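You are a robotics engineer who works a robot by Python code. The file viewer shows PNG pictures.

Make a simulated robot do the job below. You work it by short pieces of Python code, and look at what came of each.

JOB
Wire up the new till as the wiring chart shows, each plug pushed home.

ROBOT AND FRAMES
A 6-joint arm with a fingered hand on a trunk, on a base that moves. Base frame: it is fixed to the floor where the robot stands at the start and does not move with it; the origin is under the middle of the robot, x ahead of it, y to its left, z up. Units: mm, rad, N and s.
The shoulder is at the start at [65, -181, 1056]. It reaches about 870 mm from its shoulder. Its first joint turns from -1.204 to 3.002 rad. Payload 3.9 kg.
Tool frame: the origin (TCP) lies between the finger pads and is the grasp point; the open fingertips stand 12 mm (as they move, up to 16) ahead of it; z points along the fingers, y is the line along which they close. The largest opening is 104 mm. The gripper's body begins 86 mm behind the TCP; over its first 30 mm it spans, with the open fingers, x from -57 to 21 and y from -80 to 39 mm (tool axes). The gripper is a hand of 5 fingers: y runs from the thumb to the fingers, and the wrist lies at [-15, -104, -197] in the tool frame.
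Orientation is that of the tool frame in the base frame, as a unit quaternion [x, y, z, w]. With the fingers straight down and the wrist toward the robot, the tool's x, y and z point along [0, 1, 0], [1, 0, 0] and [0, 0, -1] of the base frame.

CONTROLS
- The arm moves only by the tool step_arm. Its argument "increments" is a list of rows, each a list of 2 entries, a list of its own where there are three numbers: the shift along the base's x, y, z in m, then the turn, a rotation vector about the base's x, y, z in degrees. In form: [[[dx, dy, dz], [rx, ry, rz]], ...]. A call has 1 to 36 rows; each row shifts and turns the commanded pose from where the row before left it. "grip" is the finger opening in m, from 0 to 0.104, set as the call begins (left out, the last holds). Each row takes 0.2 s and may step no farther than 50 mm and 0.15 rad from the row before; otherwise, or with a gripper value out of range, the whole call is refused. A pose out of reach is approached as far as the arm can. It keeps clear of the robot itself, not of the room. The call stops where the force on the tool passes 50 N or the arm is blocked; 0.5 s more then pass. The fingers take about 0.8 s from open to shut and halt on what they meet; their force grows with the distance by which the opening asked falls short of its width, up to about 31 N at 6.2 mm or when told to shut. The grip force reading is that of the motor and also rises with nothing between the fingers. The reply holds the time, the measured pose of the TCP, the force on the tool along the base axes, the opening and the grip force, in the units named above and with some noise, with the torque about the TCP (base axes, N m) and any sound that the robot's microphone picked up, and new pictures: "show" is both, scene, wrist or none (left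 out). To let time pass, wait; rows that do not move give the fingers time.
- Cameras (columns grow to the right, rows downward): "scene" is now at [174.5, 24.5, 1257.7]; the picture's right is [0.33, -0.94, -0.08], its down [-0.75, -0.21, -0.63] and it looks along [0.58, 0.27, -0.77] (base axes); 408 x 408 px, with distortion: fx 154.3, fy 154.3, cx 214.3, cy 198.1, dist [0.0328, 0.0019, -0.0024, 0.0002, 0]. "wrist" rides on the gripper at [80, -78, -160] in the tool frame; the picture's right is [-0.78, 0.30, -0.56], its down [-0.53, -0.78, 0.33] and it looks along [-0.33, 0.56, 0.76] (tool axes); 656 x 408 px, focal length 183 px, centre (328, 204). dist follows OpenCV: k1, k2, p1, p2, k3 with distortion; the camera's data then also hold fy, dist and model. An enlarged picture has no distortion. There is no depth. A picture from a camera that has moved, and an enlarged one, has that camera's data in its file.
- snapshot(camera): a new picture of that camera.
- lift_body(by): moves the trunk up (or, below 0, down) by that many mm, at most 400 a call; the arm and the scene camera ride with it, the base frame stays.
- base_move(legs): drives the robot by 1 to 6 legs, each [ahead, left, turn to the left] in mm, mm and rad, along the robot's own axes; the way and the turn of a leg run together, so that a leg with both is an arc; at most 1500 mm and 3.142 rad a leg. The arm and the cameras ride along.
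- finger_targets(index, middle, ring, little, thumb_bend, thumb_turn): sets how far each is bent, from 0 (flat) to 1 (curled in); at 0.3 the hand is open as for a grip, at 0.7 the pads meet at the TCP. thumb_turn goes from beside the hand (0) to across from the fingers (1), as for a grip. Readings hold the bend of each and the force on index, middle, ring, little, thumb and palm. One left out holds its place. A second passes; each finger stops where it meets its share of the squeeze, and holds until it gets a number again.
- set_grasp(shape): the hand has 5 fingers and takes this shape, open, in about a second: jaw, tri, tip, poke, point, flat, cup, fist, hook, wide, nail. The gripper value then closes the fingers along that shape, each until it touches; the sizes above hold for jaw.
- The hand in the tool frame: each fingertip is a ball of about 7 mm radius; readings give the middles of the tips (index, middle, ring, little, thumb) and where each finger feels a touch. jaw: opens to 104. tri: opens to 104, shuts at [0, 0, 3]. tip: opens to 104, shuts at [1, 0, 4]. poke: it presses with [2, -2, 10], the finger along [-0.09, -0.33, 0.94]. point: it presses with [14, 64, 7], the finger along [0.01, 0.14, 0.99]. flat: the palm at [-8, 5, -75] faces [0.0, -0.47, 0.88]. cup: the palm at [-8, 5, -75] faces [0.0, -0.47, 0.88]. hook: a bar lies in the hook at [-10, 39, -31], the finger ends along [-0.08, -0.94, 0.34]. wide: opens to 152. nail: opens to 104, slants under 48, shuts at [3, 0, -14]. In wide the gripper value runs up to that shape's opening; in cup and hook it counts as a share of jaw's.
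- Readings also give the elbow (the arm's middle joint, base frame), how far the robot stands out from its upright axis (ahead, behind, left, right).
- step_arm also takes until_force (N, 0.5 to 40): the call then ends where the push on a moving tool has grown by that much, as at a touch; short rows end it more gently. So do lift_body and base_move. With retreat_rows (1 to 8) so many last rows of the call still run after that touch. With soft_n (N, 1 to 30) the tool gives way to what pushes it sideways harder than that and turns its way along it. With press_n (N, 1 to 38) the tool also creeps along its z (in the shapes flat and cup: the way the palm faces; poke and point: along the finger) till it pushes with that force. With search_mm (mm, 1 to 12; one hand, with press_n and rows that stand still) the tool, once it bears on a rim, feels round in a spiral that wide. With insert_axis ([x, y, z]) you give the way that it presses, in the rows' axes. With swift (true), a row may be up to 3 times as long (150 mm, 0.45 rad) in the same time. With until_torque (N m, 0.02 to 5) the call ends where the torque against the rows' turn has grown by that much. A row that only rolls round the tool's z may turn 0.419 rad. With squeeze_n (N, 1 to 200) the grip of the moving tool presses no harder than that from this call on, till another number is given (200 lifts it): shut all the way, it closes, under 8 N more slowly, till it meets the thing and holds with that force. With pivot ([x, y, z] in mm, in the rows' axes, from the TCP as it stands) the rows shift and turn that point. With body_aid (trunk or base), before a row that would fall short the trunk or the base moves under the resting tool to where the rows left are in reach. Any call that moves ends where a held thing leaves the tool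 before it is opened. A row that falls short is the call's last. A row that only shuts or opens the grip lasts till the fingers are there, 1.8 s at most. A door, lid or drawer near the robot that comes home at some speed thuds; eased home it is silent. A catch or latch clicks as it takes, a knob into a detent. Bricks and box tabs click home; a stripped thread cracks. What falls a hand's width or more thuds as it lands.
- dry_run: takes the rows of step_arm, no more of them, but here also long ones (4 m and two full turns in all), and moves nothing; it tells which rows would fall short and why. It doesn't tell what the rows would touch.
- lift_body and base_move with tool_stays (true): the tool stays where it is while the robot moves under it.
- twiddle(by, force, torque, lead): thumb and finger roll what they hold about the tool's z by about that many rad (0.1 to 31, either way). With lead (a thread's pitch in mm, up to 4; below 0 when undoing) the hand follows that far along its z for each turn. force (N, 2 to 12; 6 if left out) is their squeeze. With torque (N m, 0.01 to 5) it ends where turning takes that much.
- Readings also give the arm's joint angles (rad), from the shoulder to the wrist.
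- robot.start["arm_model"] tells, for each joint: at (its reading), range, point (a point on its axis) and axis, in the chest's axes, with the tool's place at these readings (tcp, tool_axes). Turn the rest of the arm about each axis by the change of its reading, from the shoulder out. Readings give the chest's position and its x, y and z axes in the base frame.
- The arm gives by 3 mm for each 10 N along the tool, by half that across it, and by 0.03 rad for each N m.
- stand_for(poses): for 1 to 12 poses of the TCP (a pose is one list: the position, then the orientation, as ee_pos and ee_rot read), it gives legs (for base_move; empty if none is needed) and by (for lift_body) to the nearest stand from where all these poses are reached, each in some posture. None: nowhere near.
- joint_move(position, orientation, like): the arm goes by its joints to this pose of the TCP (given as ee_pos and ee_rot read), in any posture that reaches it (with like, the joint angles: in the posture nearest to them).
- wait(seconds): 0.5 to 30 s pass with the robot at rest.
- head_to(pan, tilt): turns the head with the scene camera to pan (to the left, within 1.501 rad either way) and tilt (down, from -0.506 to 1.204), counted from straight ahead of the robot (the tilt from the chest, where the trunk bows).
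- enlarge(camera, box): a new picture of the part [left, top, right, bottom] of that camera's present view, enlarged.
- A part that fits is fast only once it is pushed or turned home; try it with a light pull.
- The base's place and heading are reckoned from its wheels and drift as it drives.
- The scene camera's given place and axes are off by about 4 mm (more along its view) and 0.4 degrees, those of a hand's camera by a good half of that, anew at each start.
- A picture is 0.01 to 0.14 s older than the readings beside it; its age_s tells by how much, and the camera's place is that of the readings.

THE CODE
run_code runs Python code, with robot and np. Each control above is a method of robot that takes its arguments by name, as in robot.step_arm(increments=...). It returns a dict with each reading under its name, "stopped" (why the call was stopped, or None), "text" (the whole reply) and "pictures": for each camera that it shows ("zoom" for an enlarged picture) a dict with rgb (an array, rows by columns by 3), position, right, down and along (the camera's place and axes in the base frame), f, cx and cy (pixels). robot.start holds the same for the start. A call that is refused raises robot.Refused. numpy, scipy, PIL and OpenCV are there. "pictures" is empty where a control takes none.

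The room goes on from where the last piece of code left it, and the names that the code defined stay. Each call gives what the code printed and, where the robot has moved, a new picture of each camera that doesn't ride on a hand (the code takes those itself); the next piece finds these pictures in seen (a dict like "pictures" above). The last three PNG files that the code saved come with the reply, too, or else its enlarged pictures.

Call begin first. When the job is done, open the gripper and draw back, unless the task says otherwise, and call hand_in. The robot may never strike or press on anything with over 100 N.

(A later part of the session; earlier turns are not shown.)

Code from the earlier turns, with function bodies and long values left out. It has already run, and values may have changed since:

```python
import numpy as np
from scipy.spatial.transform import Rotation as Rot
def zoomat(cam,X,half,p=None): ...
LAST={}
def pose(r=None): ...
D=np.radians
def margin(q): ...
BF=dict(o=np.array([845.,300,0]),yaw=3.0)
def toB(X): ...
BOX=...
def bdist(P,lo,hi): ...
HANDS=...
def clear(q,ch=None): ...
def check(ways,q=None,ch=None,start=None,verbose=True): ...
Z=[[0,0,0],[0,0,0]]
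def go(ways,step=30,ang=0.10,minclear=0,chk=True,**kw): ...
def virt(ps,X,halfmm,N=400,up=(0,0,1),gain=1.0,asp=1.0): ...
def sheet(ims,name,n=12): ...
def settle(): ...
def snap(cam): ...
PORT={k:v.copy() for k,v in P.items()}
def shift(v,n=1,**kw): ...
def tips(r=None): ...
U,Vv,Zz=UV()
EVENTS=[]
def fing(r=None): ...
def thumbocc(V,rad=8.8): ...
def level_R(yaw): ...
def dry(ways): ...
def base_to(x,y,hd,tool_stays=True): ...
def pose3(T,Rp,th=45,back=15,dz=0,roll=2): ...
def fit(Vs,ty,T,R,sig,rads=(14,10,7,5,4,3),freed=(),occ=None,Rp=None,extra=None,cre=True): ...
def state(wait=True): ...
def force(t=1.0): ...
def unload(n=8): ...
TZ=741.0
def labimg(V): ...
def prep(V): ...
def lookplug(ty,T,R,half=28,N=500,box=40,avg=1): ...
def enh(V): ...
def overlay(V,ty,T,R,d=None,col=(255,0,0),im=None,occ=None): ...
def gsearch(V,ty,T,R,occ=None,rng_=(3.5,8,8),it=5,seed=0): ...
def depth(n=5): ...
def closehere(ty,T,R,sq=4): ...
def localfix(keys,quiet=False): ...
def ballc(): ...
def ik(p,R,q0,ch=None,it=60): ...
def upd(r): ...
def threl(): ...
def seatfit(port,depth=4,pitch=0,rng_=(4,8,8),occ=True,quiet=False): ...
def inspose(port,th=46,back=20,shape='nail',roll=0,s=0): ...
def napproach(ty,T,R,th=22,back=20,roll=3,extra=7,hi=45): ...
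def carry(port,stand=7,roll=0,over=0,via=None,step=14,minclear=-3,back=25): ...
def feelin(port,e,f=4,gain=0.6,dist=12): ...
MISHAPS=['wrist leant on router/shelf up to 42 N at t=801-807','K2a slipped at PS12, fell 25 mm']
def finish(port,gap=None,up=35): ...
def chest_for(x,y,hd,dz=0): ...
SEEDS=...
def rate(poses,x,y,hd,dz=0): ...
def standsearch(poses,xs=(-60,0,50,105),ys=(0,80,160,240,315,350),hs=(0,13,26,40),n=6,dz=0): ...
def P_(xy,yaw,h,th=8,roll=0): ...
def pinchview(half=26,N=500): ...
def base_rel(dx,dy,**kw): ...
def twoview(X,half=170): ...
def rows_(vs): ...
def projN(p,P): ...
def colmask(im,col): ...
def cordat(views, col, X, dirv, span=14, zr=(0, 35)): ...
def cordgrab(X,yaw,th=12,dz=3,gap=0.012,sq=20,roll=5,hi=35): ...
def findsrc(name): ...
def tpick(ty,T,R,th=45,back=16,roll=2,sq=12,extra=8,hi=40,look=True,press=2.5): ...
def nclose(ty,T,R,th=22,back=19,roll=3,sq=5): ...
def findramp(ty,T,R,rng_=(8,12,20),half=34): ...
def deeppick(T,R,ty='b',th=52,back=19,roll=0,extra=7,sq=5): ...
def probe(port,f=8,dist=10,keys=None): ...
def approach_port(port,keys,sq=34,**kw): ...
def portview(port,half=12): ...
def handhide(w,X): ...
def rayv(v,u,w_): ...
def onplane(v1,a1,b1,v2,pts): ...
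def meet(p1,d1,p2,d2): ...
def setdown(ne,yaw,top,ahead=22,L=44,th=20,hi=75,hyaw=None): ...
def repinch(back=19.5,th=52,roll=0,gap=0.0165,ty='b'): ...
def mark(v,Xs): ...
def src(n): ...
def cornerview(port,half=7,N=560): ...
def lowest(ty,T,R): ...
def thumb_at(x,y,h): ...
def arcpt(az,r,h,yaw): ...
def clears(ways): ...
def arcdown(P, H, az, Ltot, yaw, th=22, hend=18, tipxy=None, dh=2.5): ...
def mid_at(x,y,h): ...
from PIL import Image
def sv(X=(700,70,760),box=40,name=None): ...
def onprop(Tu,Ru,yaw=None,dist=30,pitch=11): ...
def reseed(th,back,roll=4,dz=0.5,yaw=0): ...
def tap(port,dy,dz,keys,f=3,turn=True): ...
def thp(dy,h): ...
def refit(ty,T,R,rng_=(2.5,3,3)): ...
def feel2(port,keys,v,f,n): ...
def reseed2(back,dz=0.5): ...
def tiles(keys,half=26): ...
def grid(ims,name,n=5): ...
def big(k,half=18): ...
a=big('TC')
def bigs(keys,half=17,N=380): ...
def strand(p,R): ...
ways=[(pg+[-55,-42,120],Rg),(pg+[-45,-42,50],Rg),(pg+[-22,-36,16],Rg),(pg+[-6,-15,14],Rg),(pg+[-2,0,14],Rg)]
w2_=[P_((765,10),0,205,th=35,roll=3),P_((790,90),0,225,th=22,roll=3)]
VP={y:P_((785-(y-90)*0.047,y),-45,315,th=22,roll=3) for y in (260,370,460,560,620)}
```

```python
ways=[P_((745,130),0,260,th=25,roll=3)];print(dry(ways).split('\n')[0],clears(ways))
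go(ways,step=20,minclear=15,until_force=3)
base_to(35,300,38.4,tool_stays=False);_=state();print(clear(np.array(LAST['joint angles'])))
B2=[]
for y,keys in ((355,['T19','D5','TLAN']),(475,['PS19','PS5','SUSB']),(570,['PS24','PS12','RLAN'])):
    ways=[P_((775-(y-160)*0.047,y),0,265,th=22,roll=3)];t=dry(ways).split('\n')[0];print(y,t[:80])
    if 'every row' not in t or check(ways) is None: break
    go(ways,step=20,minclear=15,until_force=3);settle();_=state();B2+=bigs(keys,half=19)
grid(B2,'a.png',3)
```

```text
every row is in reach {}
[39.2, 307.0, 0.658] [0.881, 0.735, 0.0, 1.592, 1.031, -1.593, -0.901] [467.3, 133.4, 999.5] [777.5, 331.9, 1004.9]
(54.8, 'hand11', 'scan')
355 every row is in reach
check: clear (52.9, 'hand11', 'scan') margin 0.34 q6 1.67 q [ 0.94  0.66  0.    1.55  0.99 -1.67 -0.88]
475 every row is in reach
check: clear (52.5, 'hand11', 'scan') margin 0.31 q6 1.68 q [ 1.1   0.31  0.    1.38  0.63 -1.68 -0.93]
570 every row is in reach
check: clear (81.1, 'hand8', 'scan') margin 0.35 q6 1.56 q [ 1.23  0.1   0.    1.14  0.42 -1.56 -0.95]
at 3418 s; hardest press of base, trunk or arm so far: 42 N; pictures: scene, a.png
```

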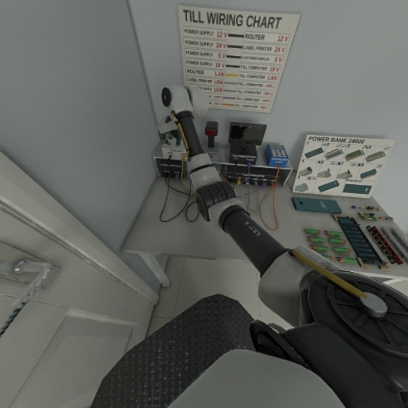

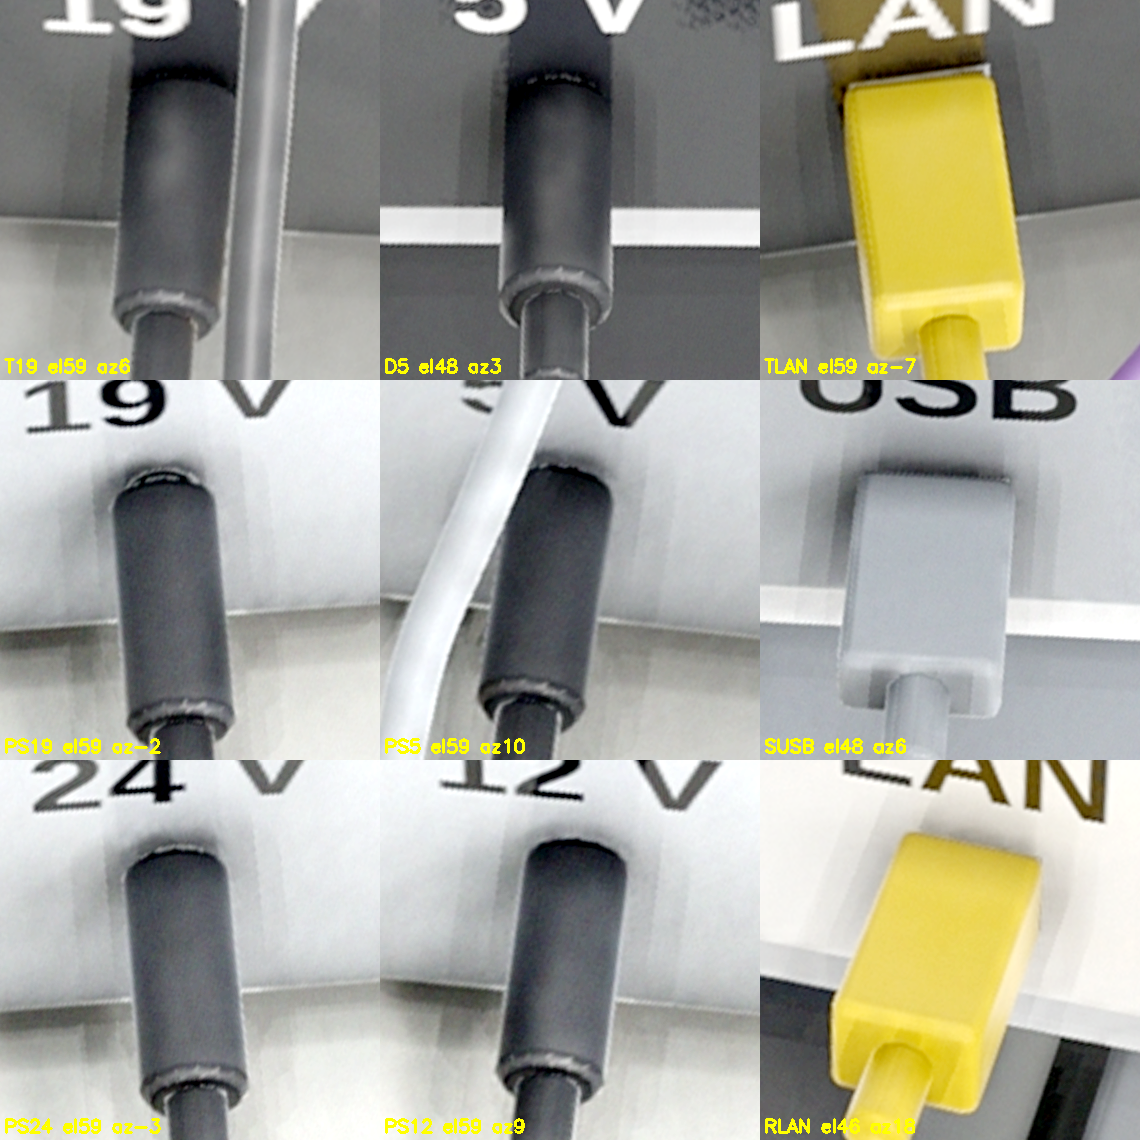

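```python
B3=[]
for y,h,yaw,keys in ((610,265,-15,['PUSB','P24']),(590,345,-15,['R12','RLAN']),(470,345,0,['SUSB','PS5']),(350,345,0,['D5','T19','TLAN'])):
    ways=[P_((775-(y-160)*0.047,y),yaw,h,th=22,roll=3)];t=dry(ways).split('\n')[0];print(y,t[:80])
    if 'every row' not in t or check(ways) is None: continue
    go(ways,step=20,minclear=15,until_force=3);settle();_=state();B3+=bigs(keys,half=19)
grid(B3,'a.png',3)
```

```text
610 every row is in reach
check: clear (52.1, 'hand10', 'wall') margin 0.37 q6 1.41 q [ 1.27 -0.04  0.    1.02  0.12 -1.41 -0.71]
590 every row is in reach
check: clear (57.8, 'hand10', 'wall') margin 0.38 q6 1.47 q [ 1.4  -0.    0.    1.02  0.15 -1.55 -0.71]
470 every row is in reach
check: clear (93.7, 'hand8', 'scan') margin 0.21 q6 1.61 q [ 1.28  0.31  0.    1.33  0.62 -1.8  -0.9 ]
350 every row is in reach
check: clear (90.1, 'hand12', 'scan') margin 0.16 q6 1.83 q [ 1.15  0.64  0.    1.5   0.97 -1.83 -0.86]
at 3439 s; hardest press of base, trunk or arm so far: 42 N; pictures: scene, a.png
```

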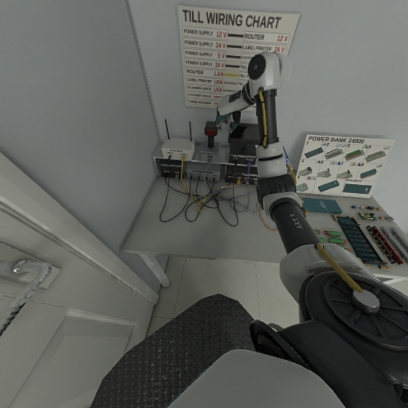

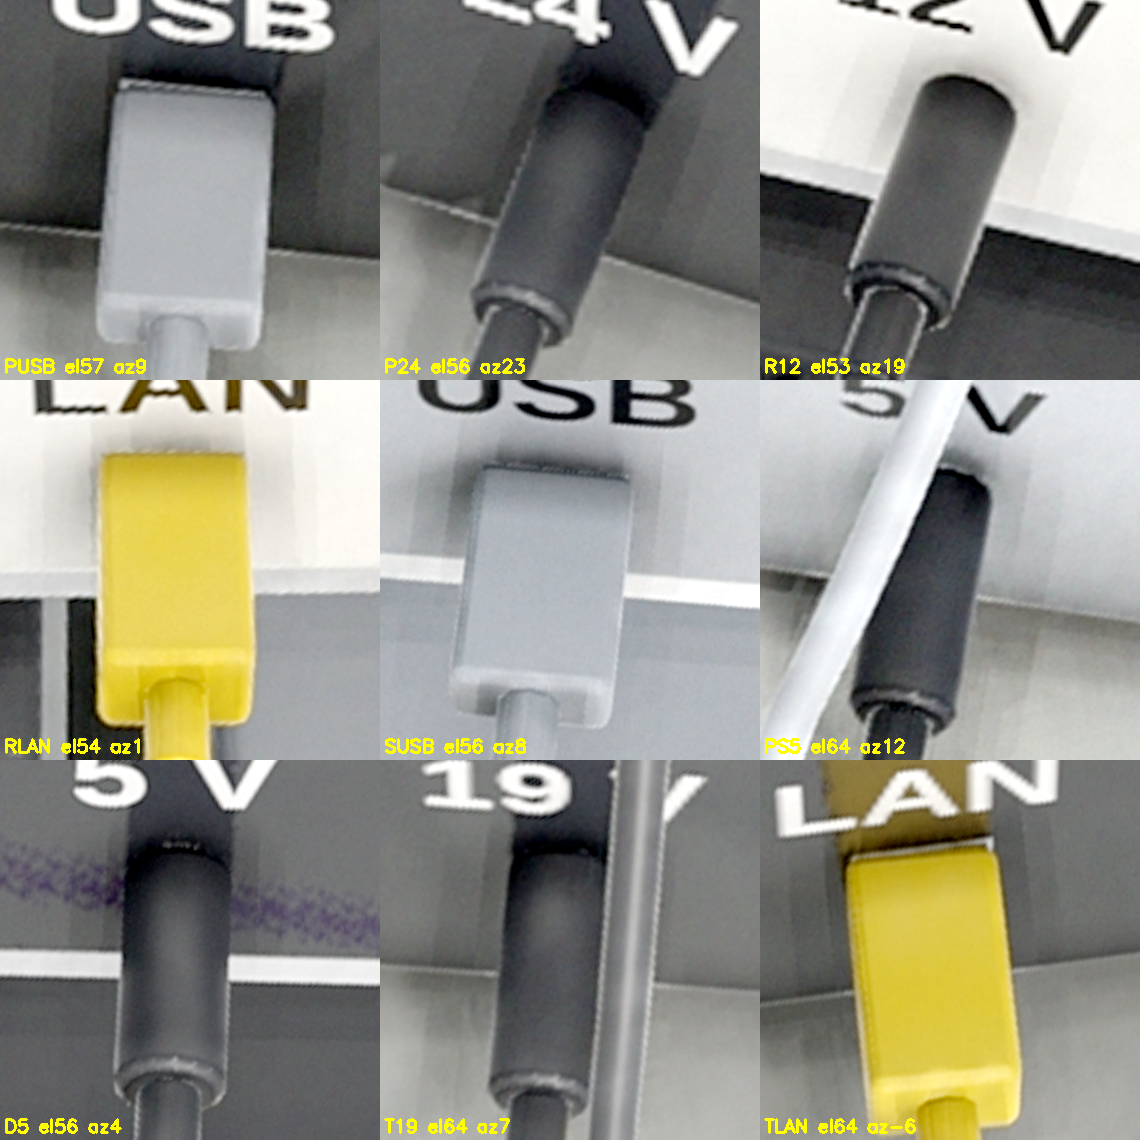

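```python
ways=[P_((745,300),0,260,th=30,roll=3)];print(dry(ways).split('\n')[0],clears(ways))
go(ways,step=20,minclear=15,until_force=3);settle();_=state();wA=LAST['w'];SA=snap('scene')
vA=zoomat('wrist',[760,330,810],110,wA)
ways=[P_((745,440),-45,250,th=30,roll=3)];print(dry(ways).split('\n')[0],clears(ways))
go(ways,step=20,minclear=15,until_force=3);settle();_=state();wB=LAST['w']
vB=zoomat('wrist',[760,330,810],110,wB)
VA=prep(virt(vA,np.array([760,330,810.]),170,800));VB=prep(virt(vB,np.array([760,330,810.]),170,800))
Image.fromarray(np.hstack([enh(VA),enh(VB)])).save('a.png');print(VA['position'],VB['position'])
```

```text
every row is in reach {}
every row is in reach {}
[ 596.33  211.75 1100.31] [ 576.42  489.82 1090.52]
at 3451 s; hardest press of base, trunk or arm so far: 42 N; pictures: scene, a.png
```

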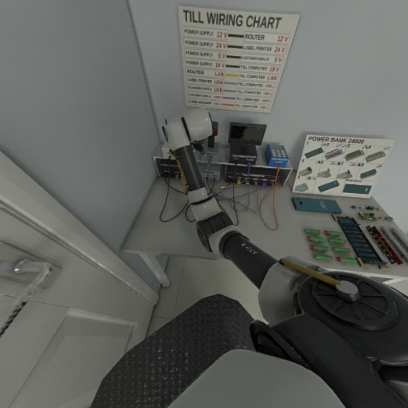

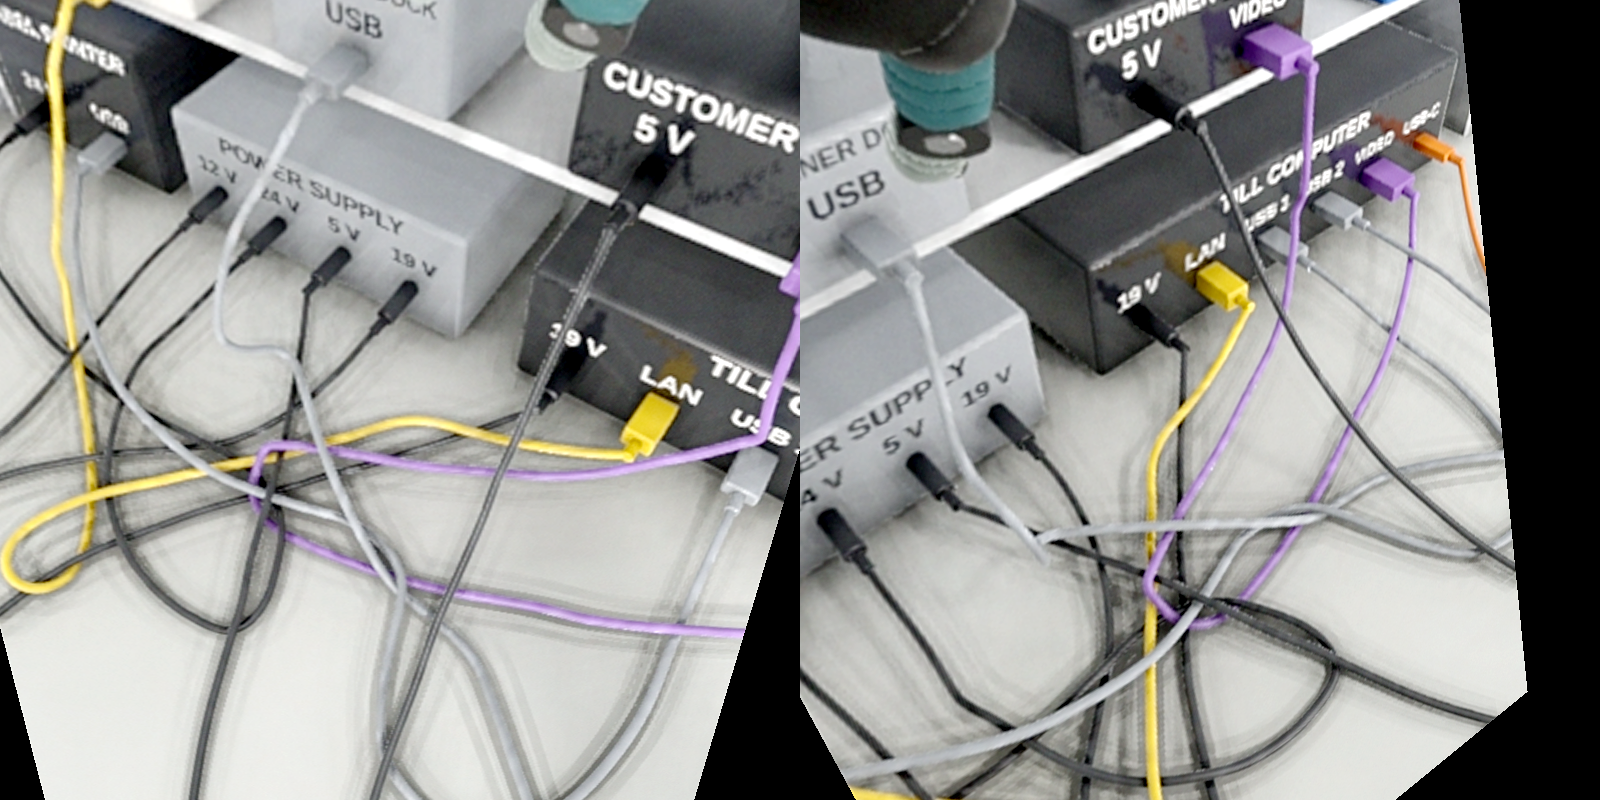

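```python
def dens(P,n=12):
    P=np.array(P,float);return np.array([a+(b-a)*t for a,b in zip(P[:-1],P[1:]) for t in np.linspace(0,1,n,endpoint=False)]+[P[-1]])
def tri(A_,B_):
    Bd=dens(B_);out=[];j0=0
    for a_ in A_:
        r=[meet(VA['position'],rayv(VA,*a_),VB['position'],rayv(VB,*b_)) for b_ in Bd]
        c=[d+(0 if not out else 0.03*np.linalg.norm(X-out[-1]))+(100 if (X[2]<TZ or X[2]>900 or X[0]>850 or j<j0-3) else 0) for j,(X,d) in enumerate(r)];j0=int(np.argmin(c));out.append(r[j0][0])
    return np.array(out)
G2s=tri([(308,98),(280,145),(245,215),(222,275),(220,330),(280,352),(298,370),(320,440),(350,515),(385,575)],[(110,272),(122,330),(140,400),(165,470),(200,510),(238,542),(270,530),(350,523),(450,518),(520,510),(560,520),(660,553)])
K4s=tri([(615,225),(585,280),(545,375),(510,460),(470,545),(435,625),(400,720)],[(400,128),(425,190),(460,270),(500,345),(560,425),(620,487),(712,565)])
PUs=tri([(795,310),(775,370),(762,440),(700,455),(600,472),(500,472),(400,460),(300,448)],[(512,65),(508,140),(497,215),(490,290),(465,360),(420,450),(375,520),(350,575)])
for n_,c_ in (('G2',G2s),('K4',K4s),('PU',PUs)):print(n_,c_.round().astype(int).tolist())
CS={'G2':dens(G2s,6),'K4':dens(K4s,6),'PU':dens(PUs,6)}
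def cordclear(p,R): return {k:round(float(min(np.linalg.norm(c-(p+R@np.array(h,float)),axis=1).min()-r for h,r in HANDS)),0) for k,c in CS.items()}
Rt=level_R(BF['yaw']);q0=np.array(LAST['joint angles'])
for port,rolls in (('PS19',(-50,-30,-15,0,15,30,45)),('TLAN',(-12,0,12))):
  for roll in rolls:
    for th in (36,46,56):
        pg,Rg=pose3(PORT[port],Rt,th=th,back=18,roll=roll);q=None
        for s in [q0]+list(SEEDS):
            if q is None:q=ik(pg,Rg,s,None,it=50)
        print(port,roll,th,cordclear(pg,Rg),None if q is None else (clear(q),round(float(margin(q)),2)))
```

```text
G2 [[813, 415, 892], [800, 421, 874], [780, 429, 845], [760, 428, 826], [741, 414, 816], [765, 407, 778], [769, 399, 767], [743, 364, 769], [722, 330, 763], [711, 303, 754]]
K4 [[819, 279, 892], [806, 279, 876], [783, 278, 844], [759, 275, 815], [729, 272, 793], [698, 268, 776], [664, 260, 759]]
PU [[819, 212, 892], [821, 207, 861], [832, 197, 808], [816, 215, 801], [791, 246, 790], [773, 284, 777], [754, 325, 773], [737, 372, 761]]
PS19 -50 36 {'G2': -17.0, 'K4': 88.0, 'PU': 68.0} ((5.8, 'hand11', 'lower'), 0.43)
PS19 -50 46 {'G2': -22.0, 'K4': 85.0, 'PU': 55.0} ((3.2, 'hand10', 'table'), 0.53)
PS19 -50 56 {'G2': -21.0, 'K4': 79.0, 'PU': 42.0} ((-0.8, 'hand10', 'table'), 0.54)
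PS19 -30 36 {'G2': -18.0, 'K4': 67.0, 'PU': 65.0} ((5.8, 'hand11', 'lower'), 0.64)
PS19 -30 46 {'G2': -12.0, 'K4': 63.0, 'PU': 57.0} ((16.7, 'hand12', 'lower'), 0.64)
PS19 -30 56 {'G2': -7.0, 'K4': 58.0, 'PU': 44.0} ((15.4, 'hand10', 'table'), 0.65)
PS19 -15 36 {'G2': -5.0, 'K4': 52.0, 'PU': 55.0} ((5.8, 'hand11', 'lower'), 0.75)
PS19 -15 46 {'G2': -7.0, 'K4': 50.0, 'PU': 45.0} ((16.8, 'hand12', 'lower'), 0.75)
PS19 -15 56 {'G2': -10.0, 'K4': 39.0, 'PU': 35.0} ((24.5, 'hand12', 'lower'), 0.74)
PS19 0 36 {'G2': 4.0, 'K4': 25.0, 'PU': 42.0} ((5.8, 'hand11', 'lower'), 0.86)
PS19 0 46 {'G2': 4.0, 'K4': 33.0, 'PU': 33.0} ((16.7, 'hand12', 'lower'), 0.85)
PS19 0 56 {'G2': -4.0, 'K4': 20.0, 'PU': 23.0} ((22.7, 'cam', 'table'), 0.83)
PS19 15 36 {'G2': 21.0, 'K4': 4.0, 'PU': 29.0} ((5.9, 'hand11', 'lower'), 0.95)
PS19 15 46 {'G2': 17.0, 'K4': 12.0, 'PU': 20.0} ((16.7, 'hand12', 'lower'), 0.94)
PS19 15 56 {'G2': 7.0, 'K4': 6.0, 'PU': 11.0} ((1.6, 'cam', 'table'), 0.91)
PS19 30 36 {'G2': 29.0, 'K4': -12.0, 'PU': 18.0} ((5.9, 'hand11', 'lower'), 0.91)
PS19 30 46 {'G2': 27.0, 'K4': -8.0, 'PU': 10.0} ((7.0, 'cam', 'table'), 1.01)
PS19 30 56 {'G2': 18.0, 'K4': -9.0, 'PU': 5.0} ((-19.8, 'cam', 'table'), 0.85)
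PS19 45 36 {'G2': 31.0, 'K4': -19.0, 'PU': 2.0} None
PS19 45 46 {'G2': 25.0, 'K4': -14.0, 'PU': -1.0} ((-18.2, 'cam', 'table'), 0.56)
PS19 45 56 {'G2': 7.0, 'K4': -28.0, 'PU': -2.0} ((-40.0, 'cam', 'table'), 0.34)
TLAN -12 36 {'G2': 84.0, 'K4': -9.0, 'PU': -4.0} ((5.9, 'hand11', 'lower'), 0.9)
TLAN -12 46 {'G2': 73.0, 'K4': -10.0, 'PU': -0.0} ((16.7, 'hand12', 'lower'), 1.09)
TLAN -12 56 {'G2': 62.0, 'K4': -14.0, 'PU': 4.0} ((24.5, 'hand12', 'lower'), 1.11)
TLAN 0 36 {'G2': 92.0, 'K4': -4.0, 'PU': 1.0} ((5.8, 'hand11', 'lower'), 1.01)
TLAN 0 46 {'G2': 82.0, 'K4': -5.0, 'PU': 8.0} ((16.7, 'hand12', 'lower'), 1.2)
TLAN 0 56 {'G2': 70.0, 'K4': -6.0, 'PU': 9.0} ((22.7, 'cam', 'table'), 1.14)
TLAN 12 36 {'G2': 99.0, 'K4': 8.0, 'PU': -7.0} ((5.9, 'hand11', 'lower'), 1.02)
TLAN 12 46 {'G2': 90.0, 'K4': 6.0, 'PU': 10.0} ((16.7, 'hand12', 'lower'), 1.17)
TLAN 12 56 {'G2': 77.0, 'K4': 3.0, 'PU': 12.0} ((5.9, 'cam', 'table'), 1.01)
at 3451 s; hardest press of base, trunk or arm so far: 42 N; pictures: none, as the robot has not moved
```

```python
HP=np.array([h for h,r in HANDS],float);HR=np.array([r for h,r in HANDS],float);CA=np.vstack(list(CS.values()))
def cc(p,R): return (np.linalg.norm((p+HP@R.T)[:,None]-CA[None],axis=2).min(1)-HR).min()
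def bc(p,R):
    P=toB(p+HP@R.T);return min((bdist(P,lo,hi)-HR).min() for lo,hi in BOX.values())
PLAN={}
for port,rolls in (('PS19',(0,8,15)),('TLAN',(3,6))):
  res=[]
  for roll in rolls:
    for th in (42,46,50):
        pg,Rg=pose3(PORT[port],Rt,th=th,back=18,roll=roll);pre=pg+[-3,0,17]
        for dy in range(-70,71,10):
            for el in (30,45,60,75):
                d=np.array([-np.cos(D(el))*160,dy,np.sin(D(el))*160]);pts=[pre+d*t for t in np.linspace(0,1,17)]+[pg]
                res.append((round(float(min(cc(x,Rg) for x in pts)),1),round(float(min(bc(x,Rg) for x in pts)),1),roll,th,dy,el))
  res=[r for r in res if r[1]>10];res.sort(reverse=True);print(port,res[:6]);PLAN[port]=res[0]
```

```text
PS19 [(10.3, 16.7, 15, 46, -70, 75), (9.9, 19.7, 15, 50, -70, 75), (9.8, 16.7, 15, 46, -70, 60), (9.7, 16.7, 15, 46, -70, 30), (9.7, 12.3, 15, 42, -60, 60), (9.7, 12.3, 15, 42, -70, 75)]
TLAN [(0.7, 12.3, 6, 42, -70, 75), (-0.0, 12.3, 6, 42, -60, 75), (-0.1, 16.7, 6, 46, -70, 75), (-0.8, 19.9, 6, 50, -70, 75), (-0.9, 19.9, 6, 50, -60, 75), (-0.9, 16.7, 6, 46, -60, 75)]
at 3451 s; hardest press of base, trunk or arm so far: 42 N; pictures: none, as the robot has not moved
```

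```python
UP=np.array([PORT[k]-U*s+Vv*v for k in ('D5','DV','SUSB','RLAN') for s in (5,15,25,34) for v in (-7,7)]);CA=np.vstack([CA,UP])
def repath(port,roll,th,dy,el,back=18):
    pg,Rg=pose3(PORT[port],Rt,th=th,back=back,roll=roll);pre=pg+[-3,0,17];d=np.array([-np.cos(D(el))*160,dy,np.sin(D(el))*160])
    print('cord',[round(float(cc(pre+d*t,Rg))) for t in np.linspace(0,1.2,13)])
    return [(pre+d*1.15+[-10,0,15],Rg),(pre+d*0.5,Rg),(pre,Rg)],(pg,Rg)
ways,G_=repath('PS19',15,46,-70,75)
p0,R0=pose();first=[(np.r_[ways[0][0][:2]+[-15,20],max(p0[2],ways[0][0][2])],ways[0][1])]
t=dry(first+ways+[G_]).split('\n')[0];print(t);c=check(first+ways+[G_])
if 'every row' in t and c and c[0][0]>10:
    upd(robot.step_arm(increments=[Z],grip=0.020,squeeze_n=10))
    go(first+ways[:1],step=18,minclear=10,until_force=3);go(ways[1:2],step=10,minclear=10,until_force=2.5);go([(ways[2][0]+[0,0,6],ways[2][1])],step=7,minclear=10,until_force=2.5);settle();_=state()
    Tt=PORT['PS19']-U*1.3;V=lookplug('b',Tt,Rt);V['pol']=False;oc=thumbocc(V);T0,R0,sc,b=gsearch(V,'b',Tt,Rt,oc,(7,1,1));print(sc,b)
    sheet([overlay(V,'b',T0,Rt,occ=oc),pinchview(60)],'a.png');p,Rm=pose();print(Rt.T@(T0-Tt),Rt.T@(p+Rm@tips().mean(0)-T0))
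```

```text
cord [13, 10, 13, 11, 15, 12, 18, 28, 38, 51, 65, 80, 96]
every row is in reach
check: clear (16.7, 'hand12', 'lower') margin 0.44 q6 0.49 q [ 0.55  0.54  0.    1.23  1.17 -0.7  -1.59]
0.821632156717873 [-1.13  1.19 -2.51  0.57  0.  ]
[-0.83  1.12 -0.01] [-18.78  -1.65  21.95]
at 3470 s; hardest press of base, trunk or arm so far: 42 N; pictures: scene, a.png
```

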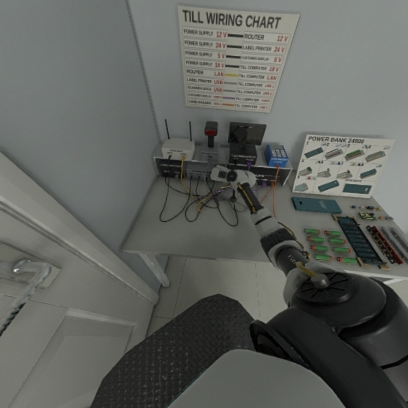

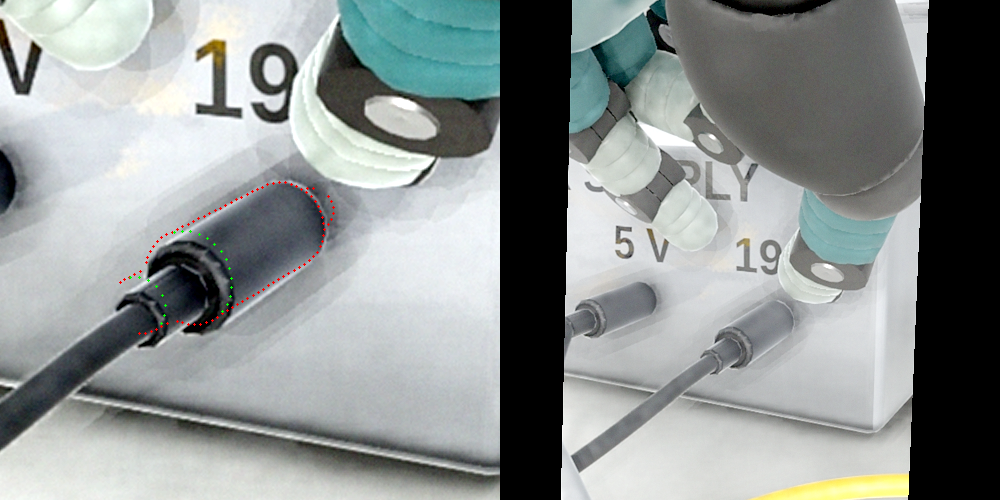

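```python
T,R=T0,R0;p,Rm=pose();e=R.T@(p+Rm@tips().mean(0)-T);print(e)
shift(R@np.array([-18-e[0],-e[1],-e[2]+3]),10,until_force=2);upd(robot.step_arm(increments=[Z]));_=state()
def fitb(T,R,rg=(3,2,2)):
    V=lookplug('b',T,R,half=24,box=34);V['pol']=False;oc=thumbocc(V);T0,R0,sc,b=gsearch(V,'b',T,R,oc,rg);T1,R1,_,x=fit(V,'b',T0,R0,[.3,.3,.3,.01,.01,.01],rads=(3,2,2),occ=oc)
    p,Rm=pose();e=R1.T@(p+Rm@tips().mean(0)-T1);print('score %.2f'%sc,'tips',e,'plug',Rt.T@(T1-PORT['PS19']),np.degrees(Rot.from_matrix(R1).as_euler('ZYX')));return T1,R1,e,overlay(V,'b',T1,R1,occ=oc)
T,R,e,im0=fitb(T,R)
shift(R@np.array([0,-e[1]*0.8,-e[2]-0.3]),4,until_force=2);upd(robot.step_arm(increments=[Z]));_=state();T,R,e,im1=fitb(T,R)
closehere('b',T,R,sq=6);print(force(0.6));d=depth(3)
sheet([im0,im1,pinchview(30)],'a.png')
```

```text
[-17.82  -1.47  22.75]
score 0.77 tips [-19.44  -1.43   3.75] plug [-1.77 -0.12  0.51] [ 2.07 -2.57  0.07]
score 0.66 tips [-17.64  -0.35  -1.83] plug [-1.73 -0.14  0.47] [ 2.7  -2.51  0.12]
t 3477.3 gap 8.1 gf 6.3 ff [5.8, 0.1, 0.1, 0.0, 4.6, 0.0] tips [[1.6, 10.7, 4.2], [0.0, -11.1, 1.3]] touch [1.4, 6.2, 3.7] [0.8, -5.6, 3.4]
[1.32 1.25 1.16]
touch [[1.0, 6.1, 4.4], [1.3, -5.1, 3.4]] depth [0.27 1.49] mean 0.88 gf 5.5
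at 3479 s; hardest press of base, trunk or arm so far: 42 N; pictures: scene, a.png
```

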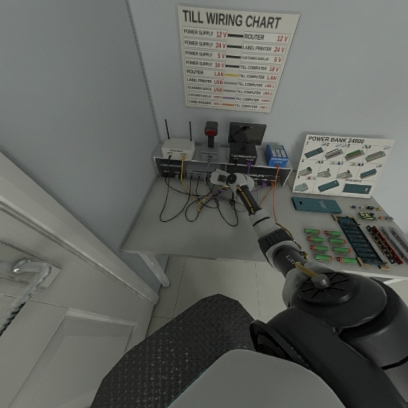

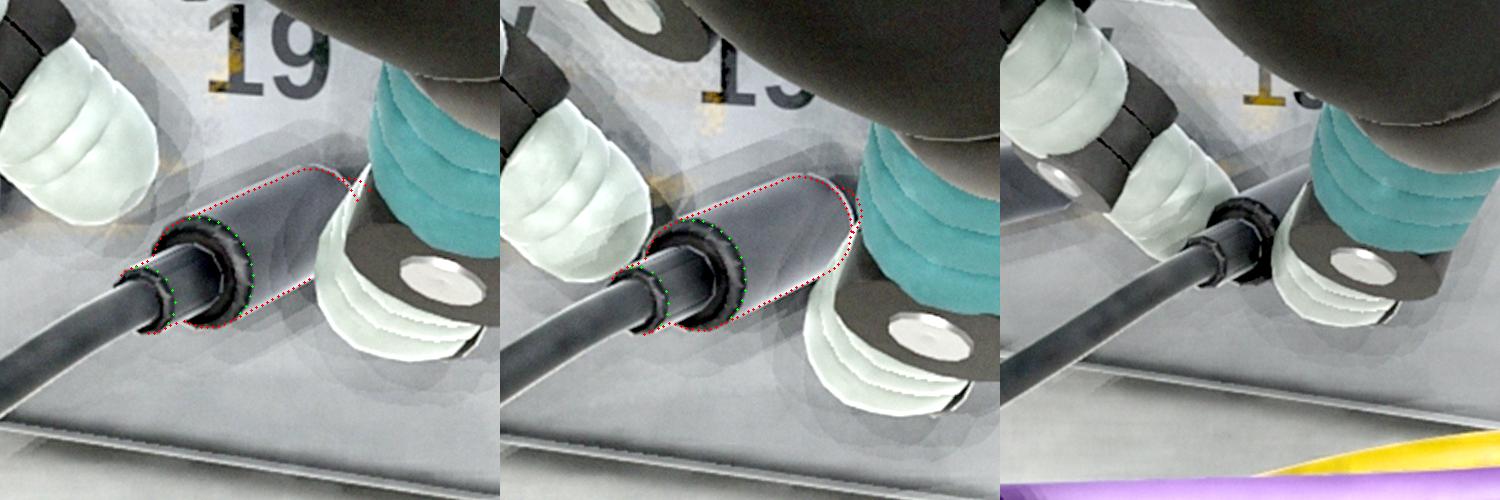

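```python
n0=len(EVENTS)
upd(robot.step_arm(increments=[Z]*3,grip=0.0,squeeze_n=24));fing();f=force(0.6);print(f)
_=state(False);p0=pose()[0]
r=shift(U*13+Zz*0.6,15,until_force=16);print(r['wrist_force']);fing();print(EVENTS[n0:]);_=state();print((pose()[0]-p0)@Rt,np.array(LAST['mean force'])@Rt)
im0=pinchview(30)
unload();upd(robot.step_arm(increments=[Z]*3,grip=0.021));shift([0,0,18],5,hold=1);_=state()
sheet([im0,pinchview(45)],'a.png')
```

```text
t 3480.3 gap 4.6 gf 23.4 ff [22.9, 0.0, 0.1, 0.0, 22.9, 0.0] tips [[2.4, 9.4, 3.7], [-1.2, -8.5, 1.5]] touch [0.8, 5.5, 4.3] [-0.6, -5.6, 3.1]
[-0.86  0.18  0.27]
  >> 3484.3 stopped in row 14: the force on the tool changed by as much as was asked; the commanded po {}
[-7.0, -0.4, 1.0]
t 3484.3 gap 4.3 gf 23.4 ff [24.5, 0.0, 0.0, 0.1, 24.5, 0.1] tips [[0.8, 10.0, 3.1], [1.7, -9.0, 1.7]] touch [0.9, 6.3, 3.7] [1.5, -4.2, 3.2]
[(3484.3, 'stopped in row 14: the force on the tool changed by as much as was asked; the commanded po', {})]
[ 2.73  1.43 -0.15] [-7.64  0.26  0.85]
unloaded [ 0.75  1.2  -0.51]
at 3492 s; hardest press of base, trunk or arm so far: 42 N; pictures: scene, a.png
```

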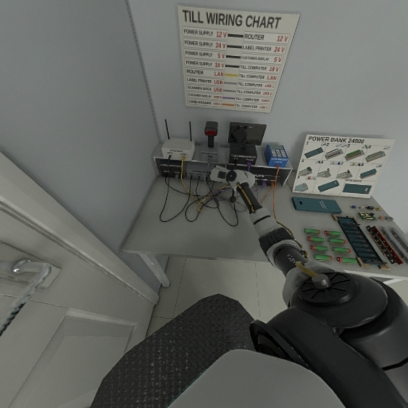

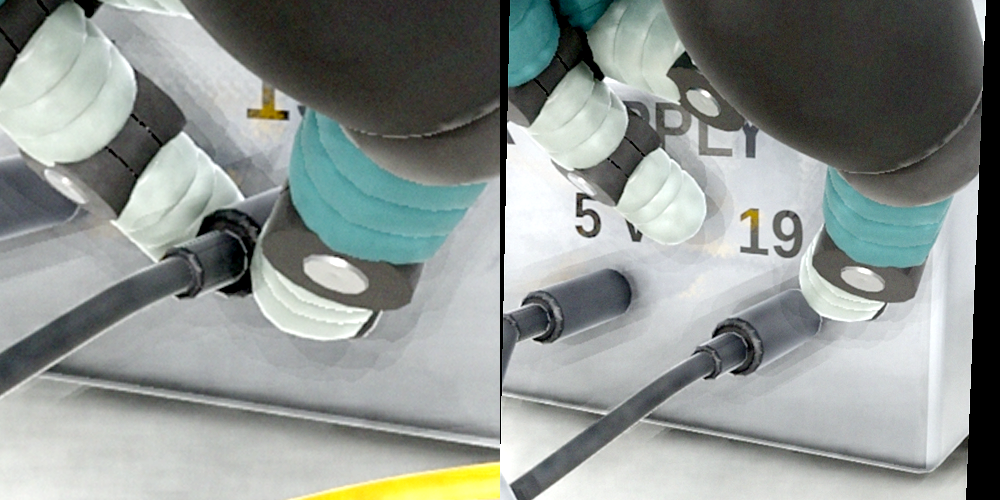

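```python
go(ways[::-1][1:],step=10,minclear=10,until_force=2.5)
w2_=[P_((765,370),0,250,th=28,roll=3),P_((775-(475-160)*0.047,475),0,265,th=22,roll=3)];print(dry(w2_).split('\n')[0],clears(w2_))
go(w2_,step=20,minclear=15,until_force=3);settle();_=state()
grid([B2[3]]+bigs(['PS19','PS5','PS24'],half=19),'a.png',4)
```

```text
every row is in reach {}
at 3510 s; hardest press of base, trunk or arm so far: 42 N; pictures: scene, a.png
```

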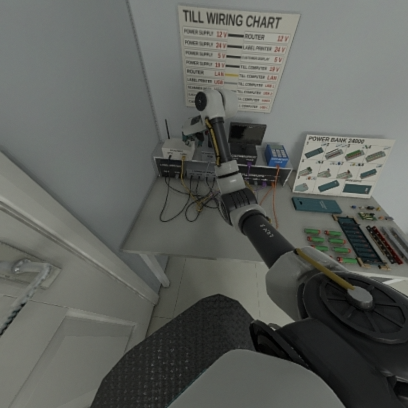

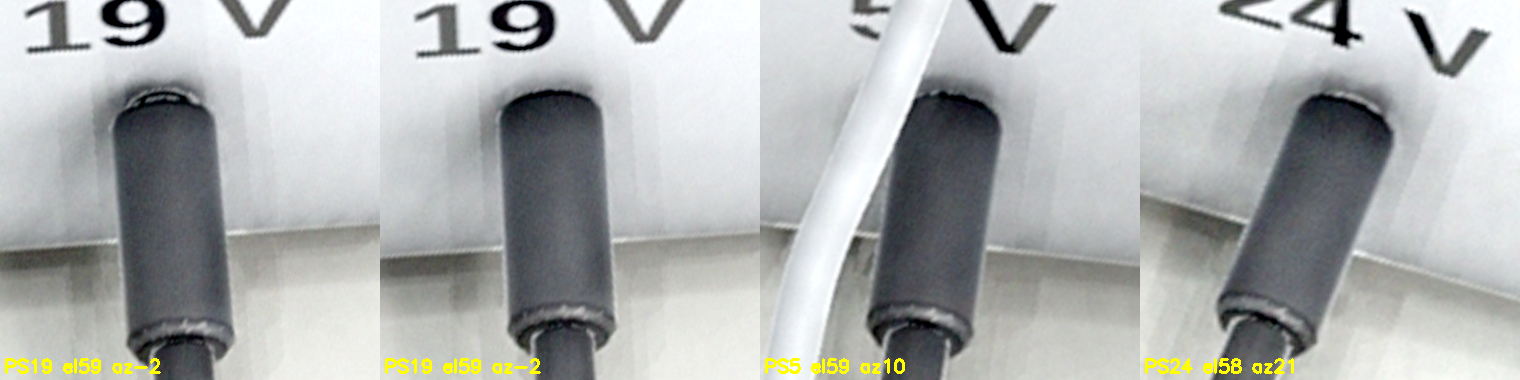

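```python
res=[]
for roll in (4,8):
    for th in (44,48,52):
        pg,Rg=pose3(PORT['TLAN'],Rt,th=th,back=18,roll=roll);pre=pg+[-3,0,17]
        for dy in range(-100,1,10):
            for el in (30,40,50,60,70):
                d=np.array([-np.cos(D(el))*160,dy,np.sin(D(el))*160]);pts=[pre+d*t for t in np.linspace(0,1,17)]+[pg]
                up=min((np.linalg.norm((x+HP@Rg.T)[:,None]-UP[None],axis=2).min(1)-HR).min() for x in pts)
                res.append((round(float(min(cc(x,Rg) for x in pts)),1),round(float(up),1),round(float(min(bc(x,Rg) for x in pts)),1),roll,th,dy,el))
res=[r for r in res if r[2]>10 and r[1]>15];res.sort(reverse=True);print(res[:6])
ways,G_=repath('TLAN',*res[0][3:])
p0,R0=pose();first=[P_((750,300),0,260,th=32,roll=3),(np.r_[ways[0][0][:2],max(985,ways[0][0][2])],ways[0][1])]
t=dry(first+ways+[G_]).split('\n')[0];print(t);c=check(first+ways+[G_]);print([w_[0].round() for w_ in first+ways])
```

```text
[(1.3, 16.1, 18.3, 8, 48, -100, 60), (1.3, 16.1, 18.3, 8, 48, -100, 50), (1.3, 16.1, 18.3, 8, 48, -100, 40), (1.3, 16.1, 18.3, 8, 48, -100, 30), (1.2, 16.1, 18.3, 8, 48, -90, 60), (0.8, 15.4, 18.3, 8, 48, -80, 70)]
cord [3, 2, 10, 17, 22, 31, 44, 59, 73, 89, 106, 123, 141]
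would fall short: row 3, 4, 5, 6 (row 3: the arm can't take that pose from this posture; short by 52.0 mm and 0.087 rad; another posture of the arm reaches the last pose; with body_aid the robot looks for a place from which the rows are in reach)
IK fail at [741.08 241.48 998.  ] [ 0.3   1.35  0.    1.9   1.4  -0.92 -0.76] None
[array([ 749.,  300., 1005.]), array([726., 125., 985.]), array([726., 125., 965.]), array([788., 190., 860.]), array([828., 240., 791.])]
at 3510 s; hardest press of base, trunk or arm so far: 42 N; pictures: scene
```

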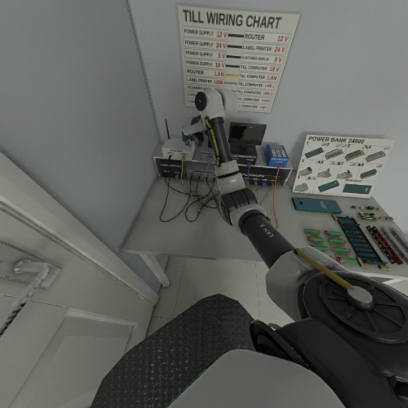

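```python
go([P_((745,340),0,265,th=28,roll=3)],step=20,minclear=15,until_force=3)
base_to(5,110,38.4,tool_stays=False);_=state();print(clear(np.array(LAST['joint angles'])))
ways,G_=repath('TLAN',8,48,-90,60)
first=[(np.r_[ways[0][0][:2]+[10,10],985],ways[0][1])]
t=dry(first+ways+[G_]).split('\n')[0];print(t);c=check(first+ways+[G_])
```

```text
[1.8, 105.3, 0.671] [0.768, 0.78, 0.0, 1.792, 1.044, -1.557, -0.794] [422.2, -84.8, 987.6] [712.4, 153.7, 1011.4]
(154.0, 'elbow', 'batt')
cord [3, 1, 8, 19, 23, 31, 44, 58, 72, 87, 103, 120, 137]
every row is in reach
check: clear (18.3, 'hand12', 'lower') margin 0.57 q6 0.70 q [ 0.8   0.39  0.    0.93  0.94 -0.7  -1.69]
at 3518 s; hardest press of base, trunk or arm so far: 42 N; pictures: scene
```

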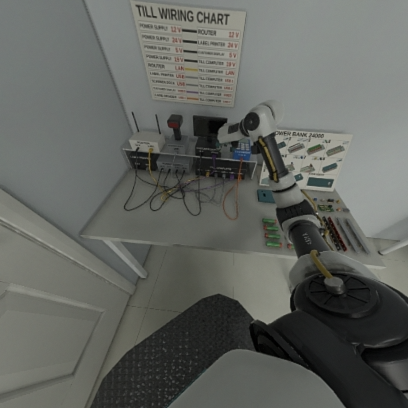

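```python
upd(robot.step_arm(increments=[Z],grip=0.024,squeeze_n=10))
go(first+ways[:1],step=18,minclear=10,until_force=3);settle();_=state()
off=localfix(['TC','TV','TU2','TU1','TLAN','T19','CR','DV']);print(off)
if np.linalg.norm(off)<8:
    ways=[(p_+off,R_) for p_,R_ in ways]
    go(ways[1:2],step=10,minclear=10,until_force=2.5);go([(ways[2][0]+[0,0,3],ways[2][1])],step=6,minclear=10,until_force=2.5);settle();_=state()
    Tt=PORT['TLAN']+off-U*0.8;V=lookplug('l',Tt,Rt);oc=thumbocc(V);T0,R0,sc,b=gsearch(V,'l',Tt,Rt,oc,(5,1.5,1.5));print(sc,b)
    sheet([overlay(V,'l',T0,R0,occ=oc),pinchview(60),sv((790,220,820),30)],'a.png');p,Rm=pose();print(Rt.T@(T0-Tt),Rt.T@(p+Rm@tips().mean(0)-T0),LAST['mean force'])
```

```text
local ['TC*', 'TV*', 'TU2*', 'TU1*'] [1.74 2.15 1.65] rms 0.28
[1.65 2.23 1.65]
  >> 3532.6 stopped in row 14: the force on the tool changed by as much as was asked; the commanded po {}
STOPPED stopped in row 14: the force on the tool changed by as much as was asked; the commanded pose now lies on the row's line, as far along as the tool got
0.596738470584525 [-2.11  1.07  0.5  -1.71  1.62]
[-1.25  0.99 -1.25] [-30.26  -8.22  36.11] [-0.3, 0.25, 2.89]
at 3534 s; hardest press of base, trunk or arm so far: 42 N; pictures: scene, a.png
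```

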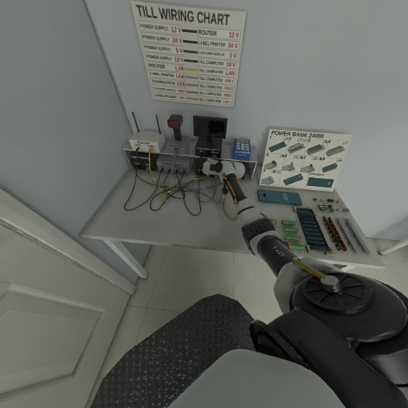

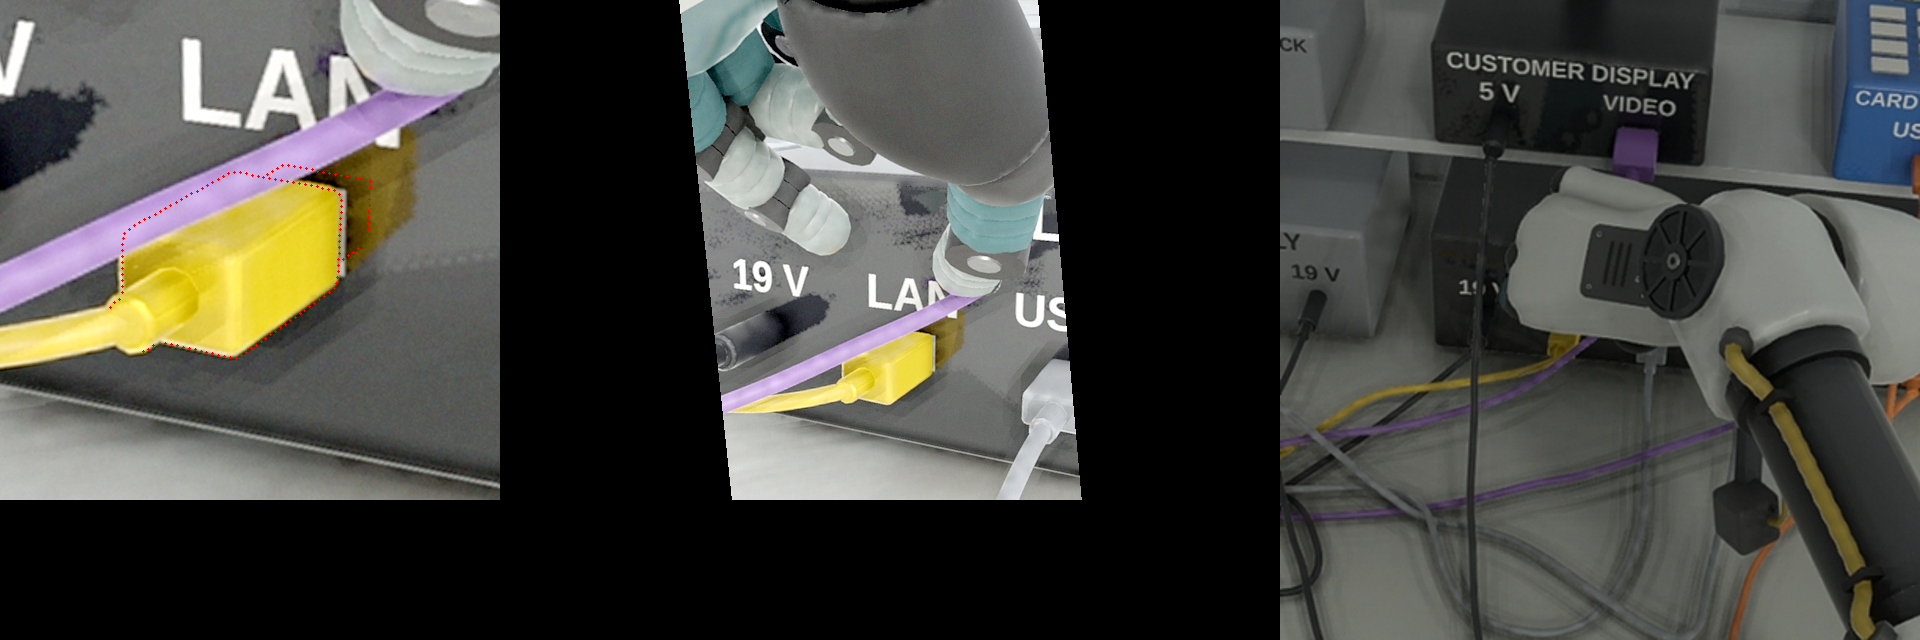

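```python
MISHAPS.append('t=3532 thumb pressed the purple cord with 3 N while trying a second push on TLAN; backed off')
go([ways[1]],step=8,minclear=10,until_force=4);print(force(0.6));go([ways[0]],step=14,minclear=10,until_force=3)
B4=[]
for y,keys in ((175,['TC','TV','TU2','CR']),(270,['TU1','TLAN','DV','D5'])):
    w_=[P_((780,y),0,300,th=22,roll=3)];t=dry(w_).split('\n')[0];print(y,t[:80])
    if 'every row' not in t or check(w_) is None: break
    go(w_,step=22,minclear=15,until_force=3);settle();_=state();B4+=bigs(keys)
grid(B4,'a.png',4)
```

```text
[-0.07 -0.16 -0.11]
175 every row is in reach
check: clear (113.4, 'hand11', 'disp') margin 0.31 q6 1.10 q [ 1.2   0.57  0.    1.23  0.84 -1.7  -1.04]
270 every row is in reach
check: clear (96.2, 'hand12', 'scan') margin 0.32 q6 1.62 q [ 1.32  0.35  0.    1.06  0.62 -1.62 -1.06]
at 3555 s; hardest press of base, trunk or arm so far: 42 N; pictures: scene, a.png
```

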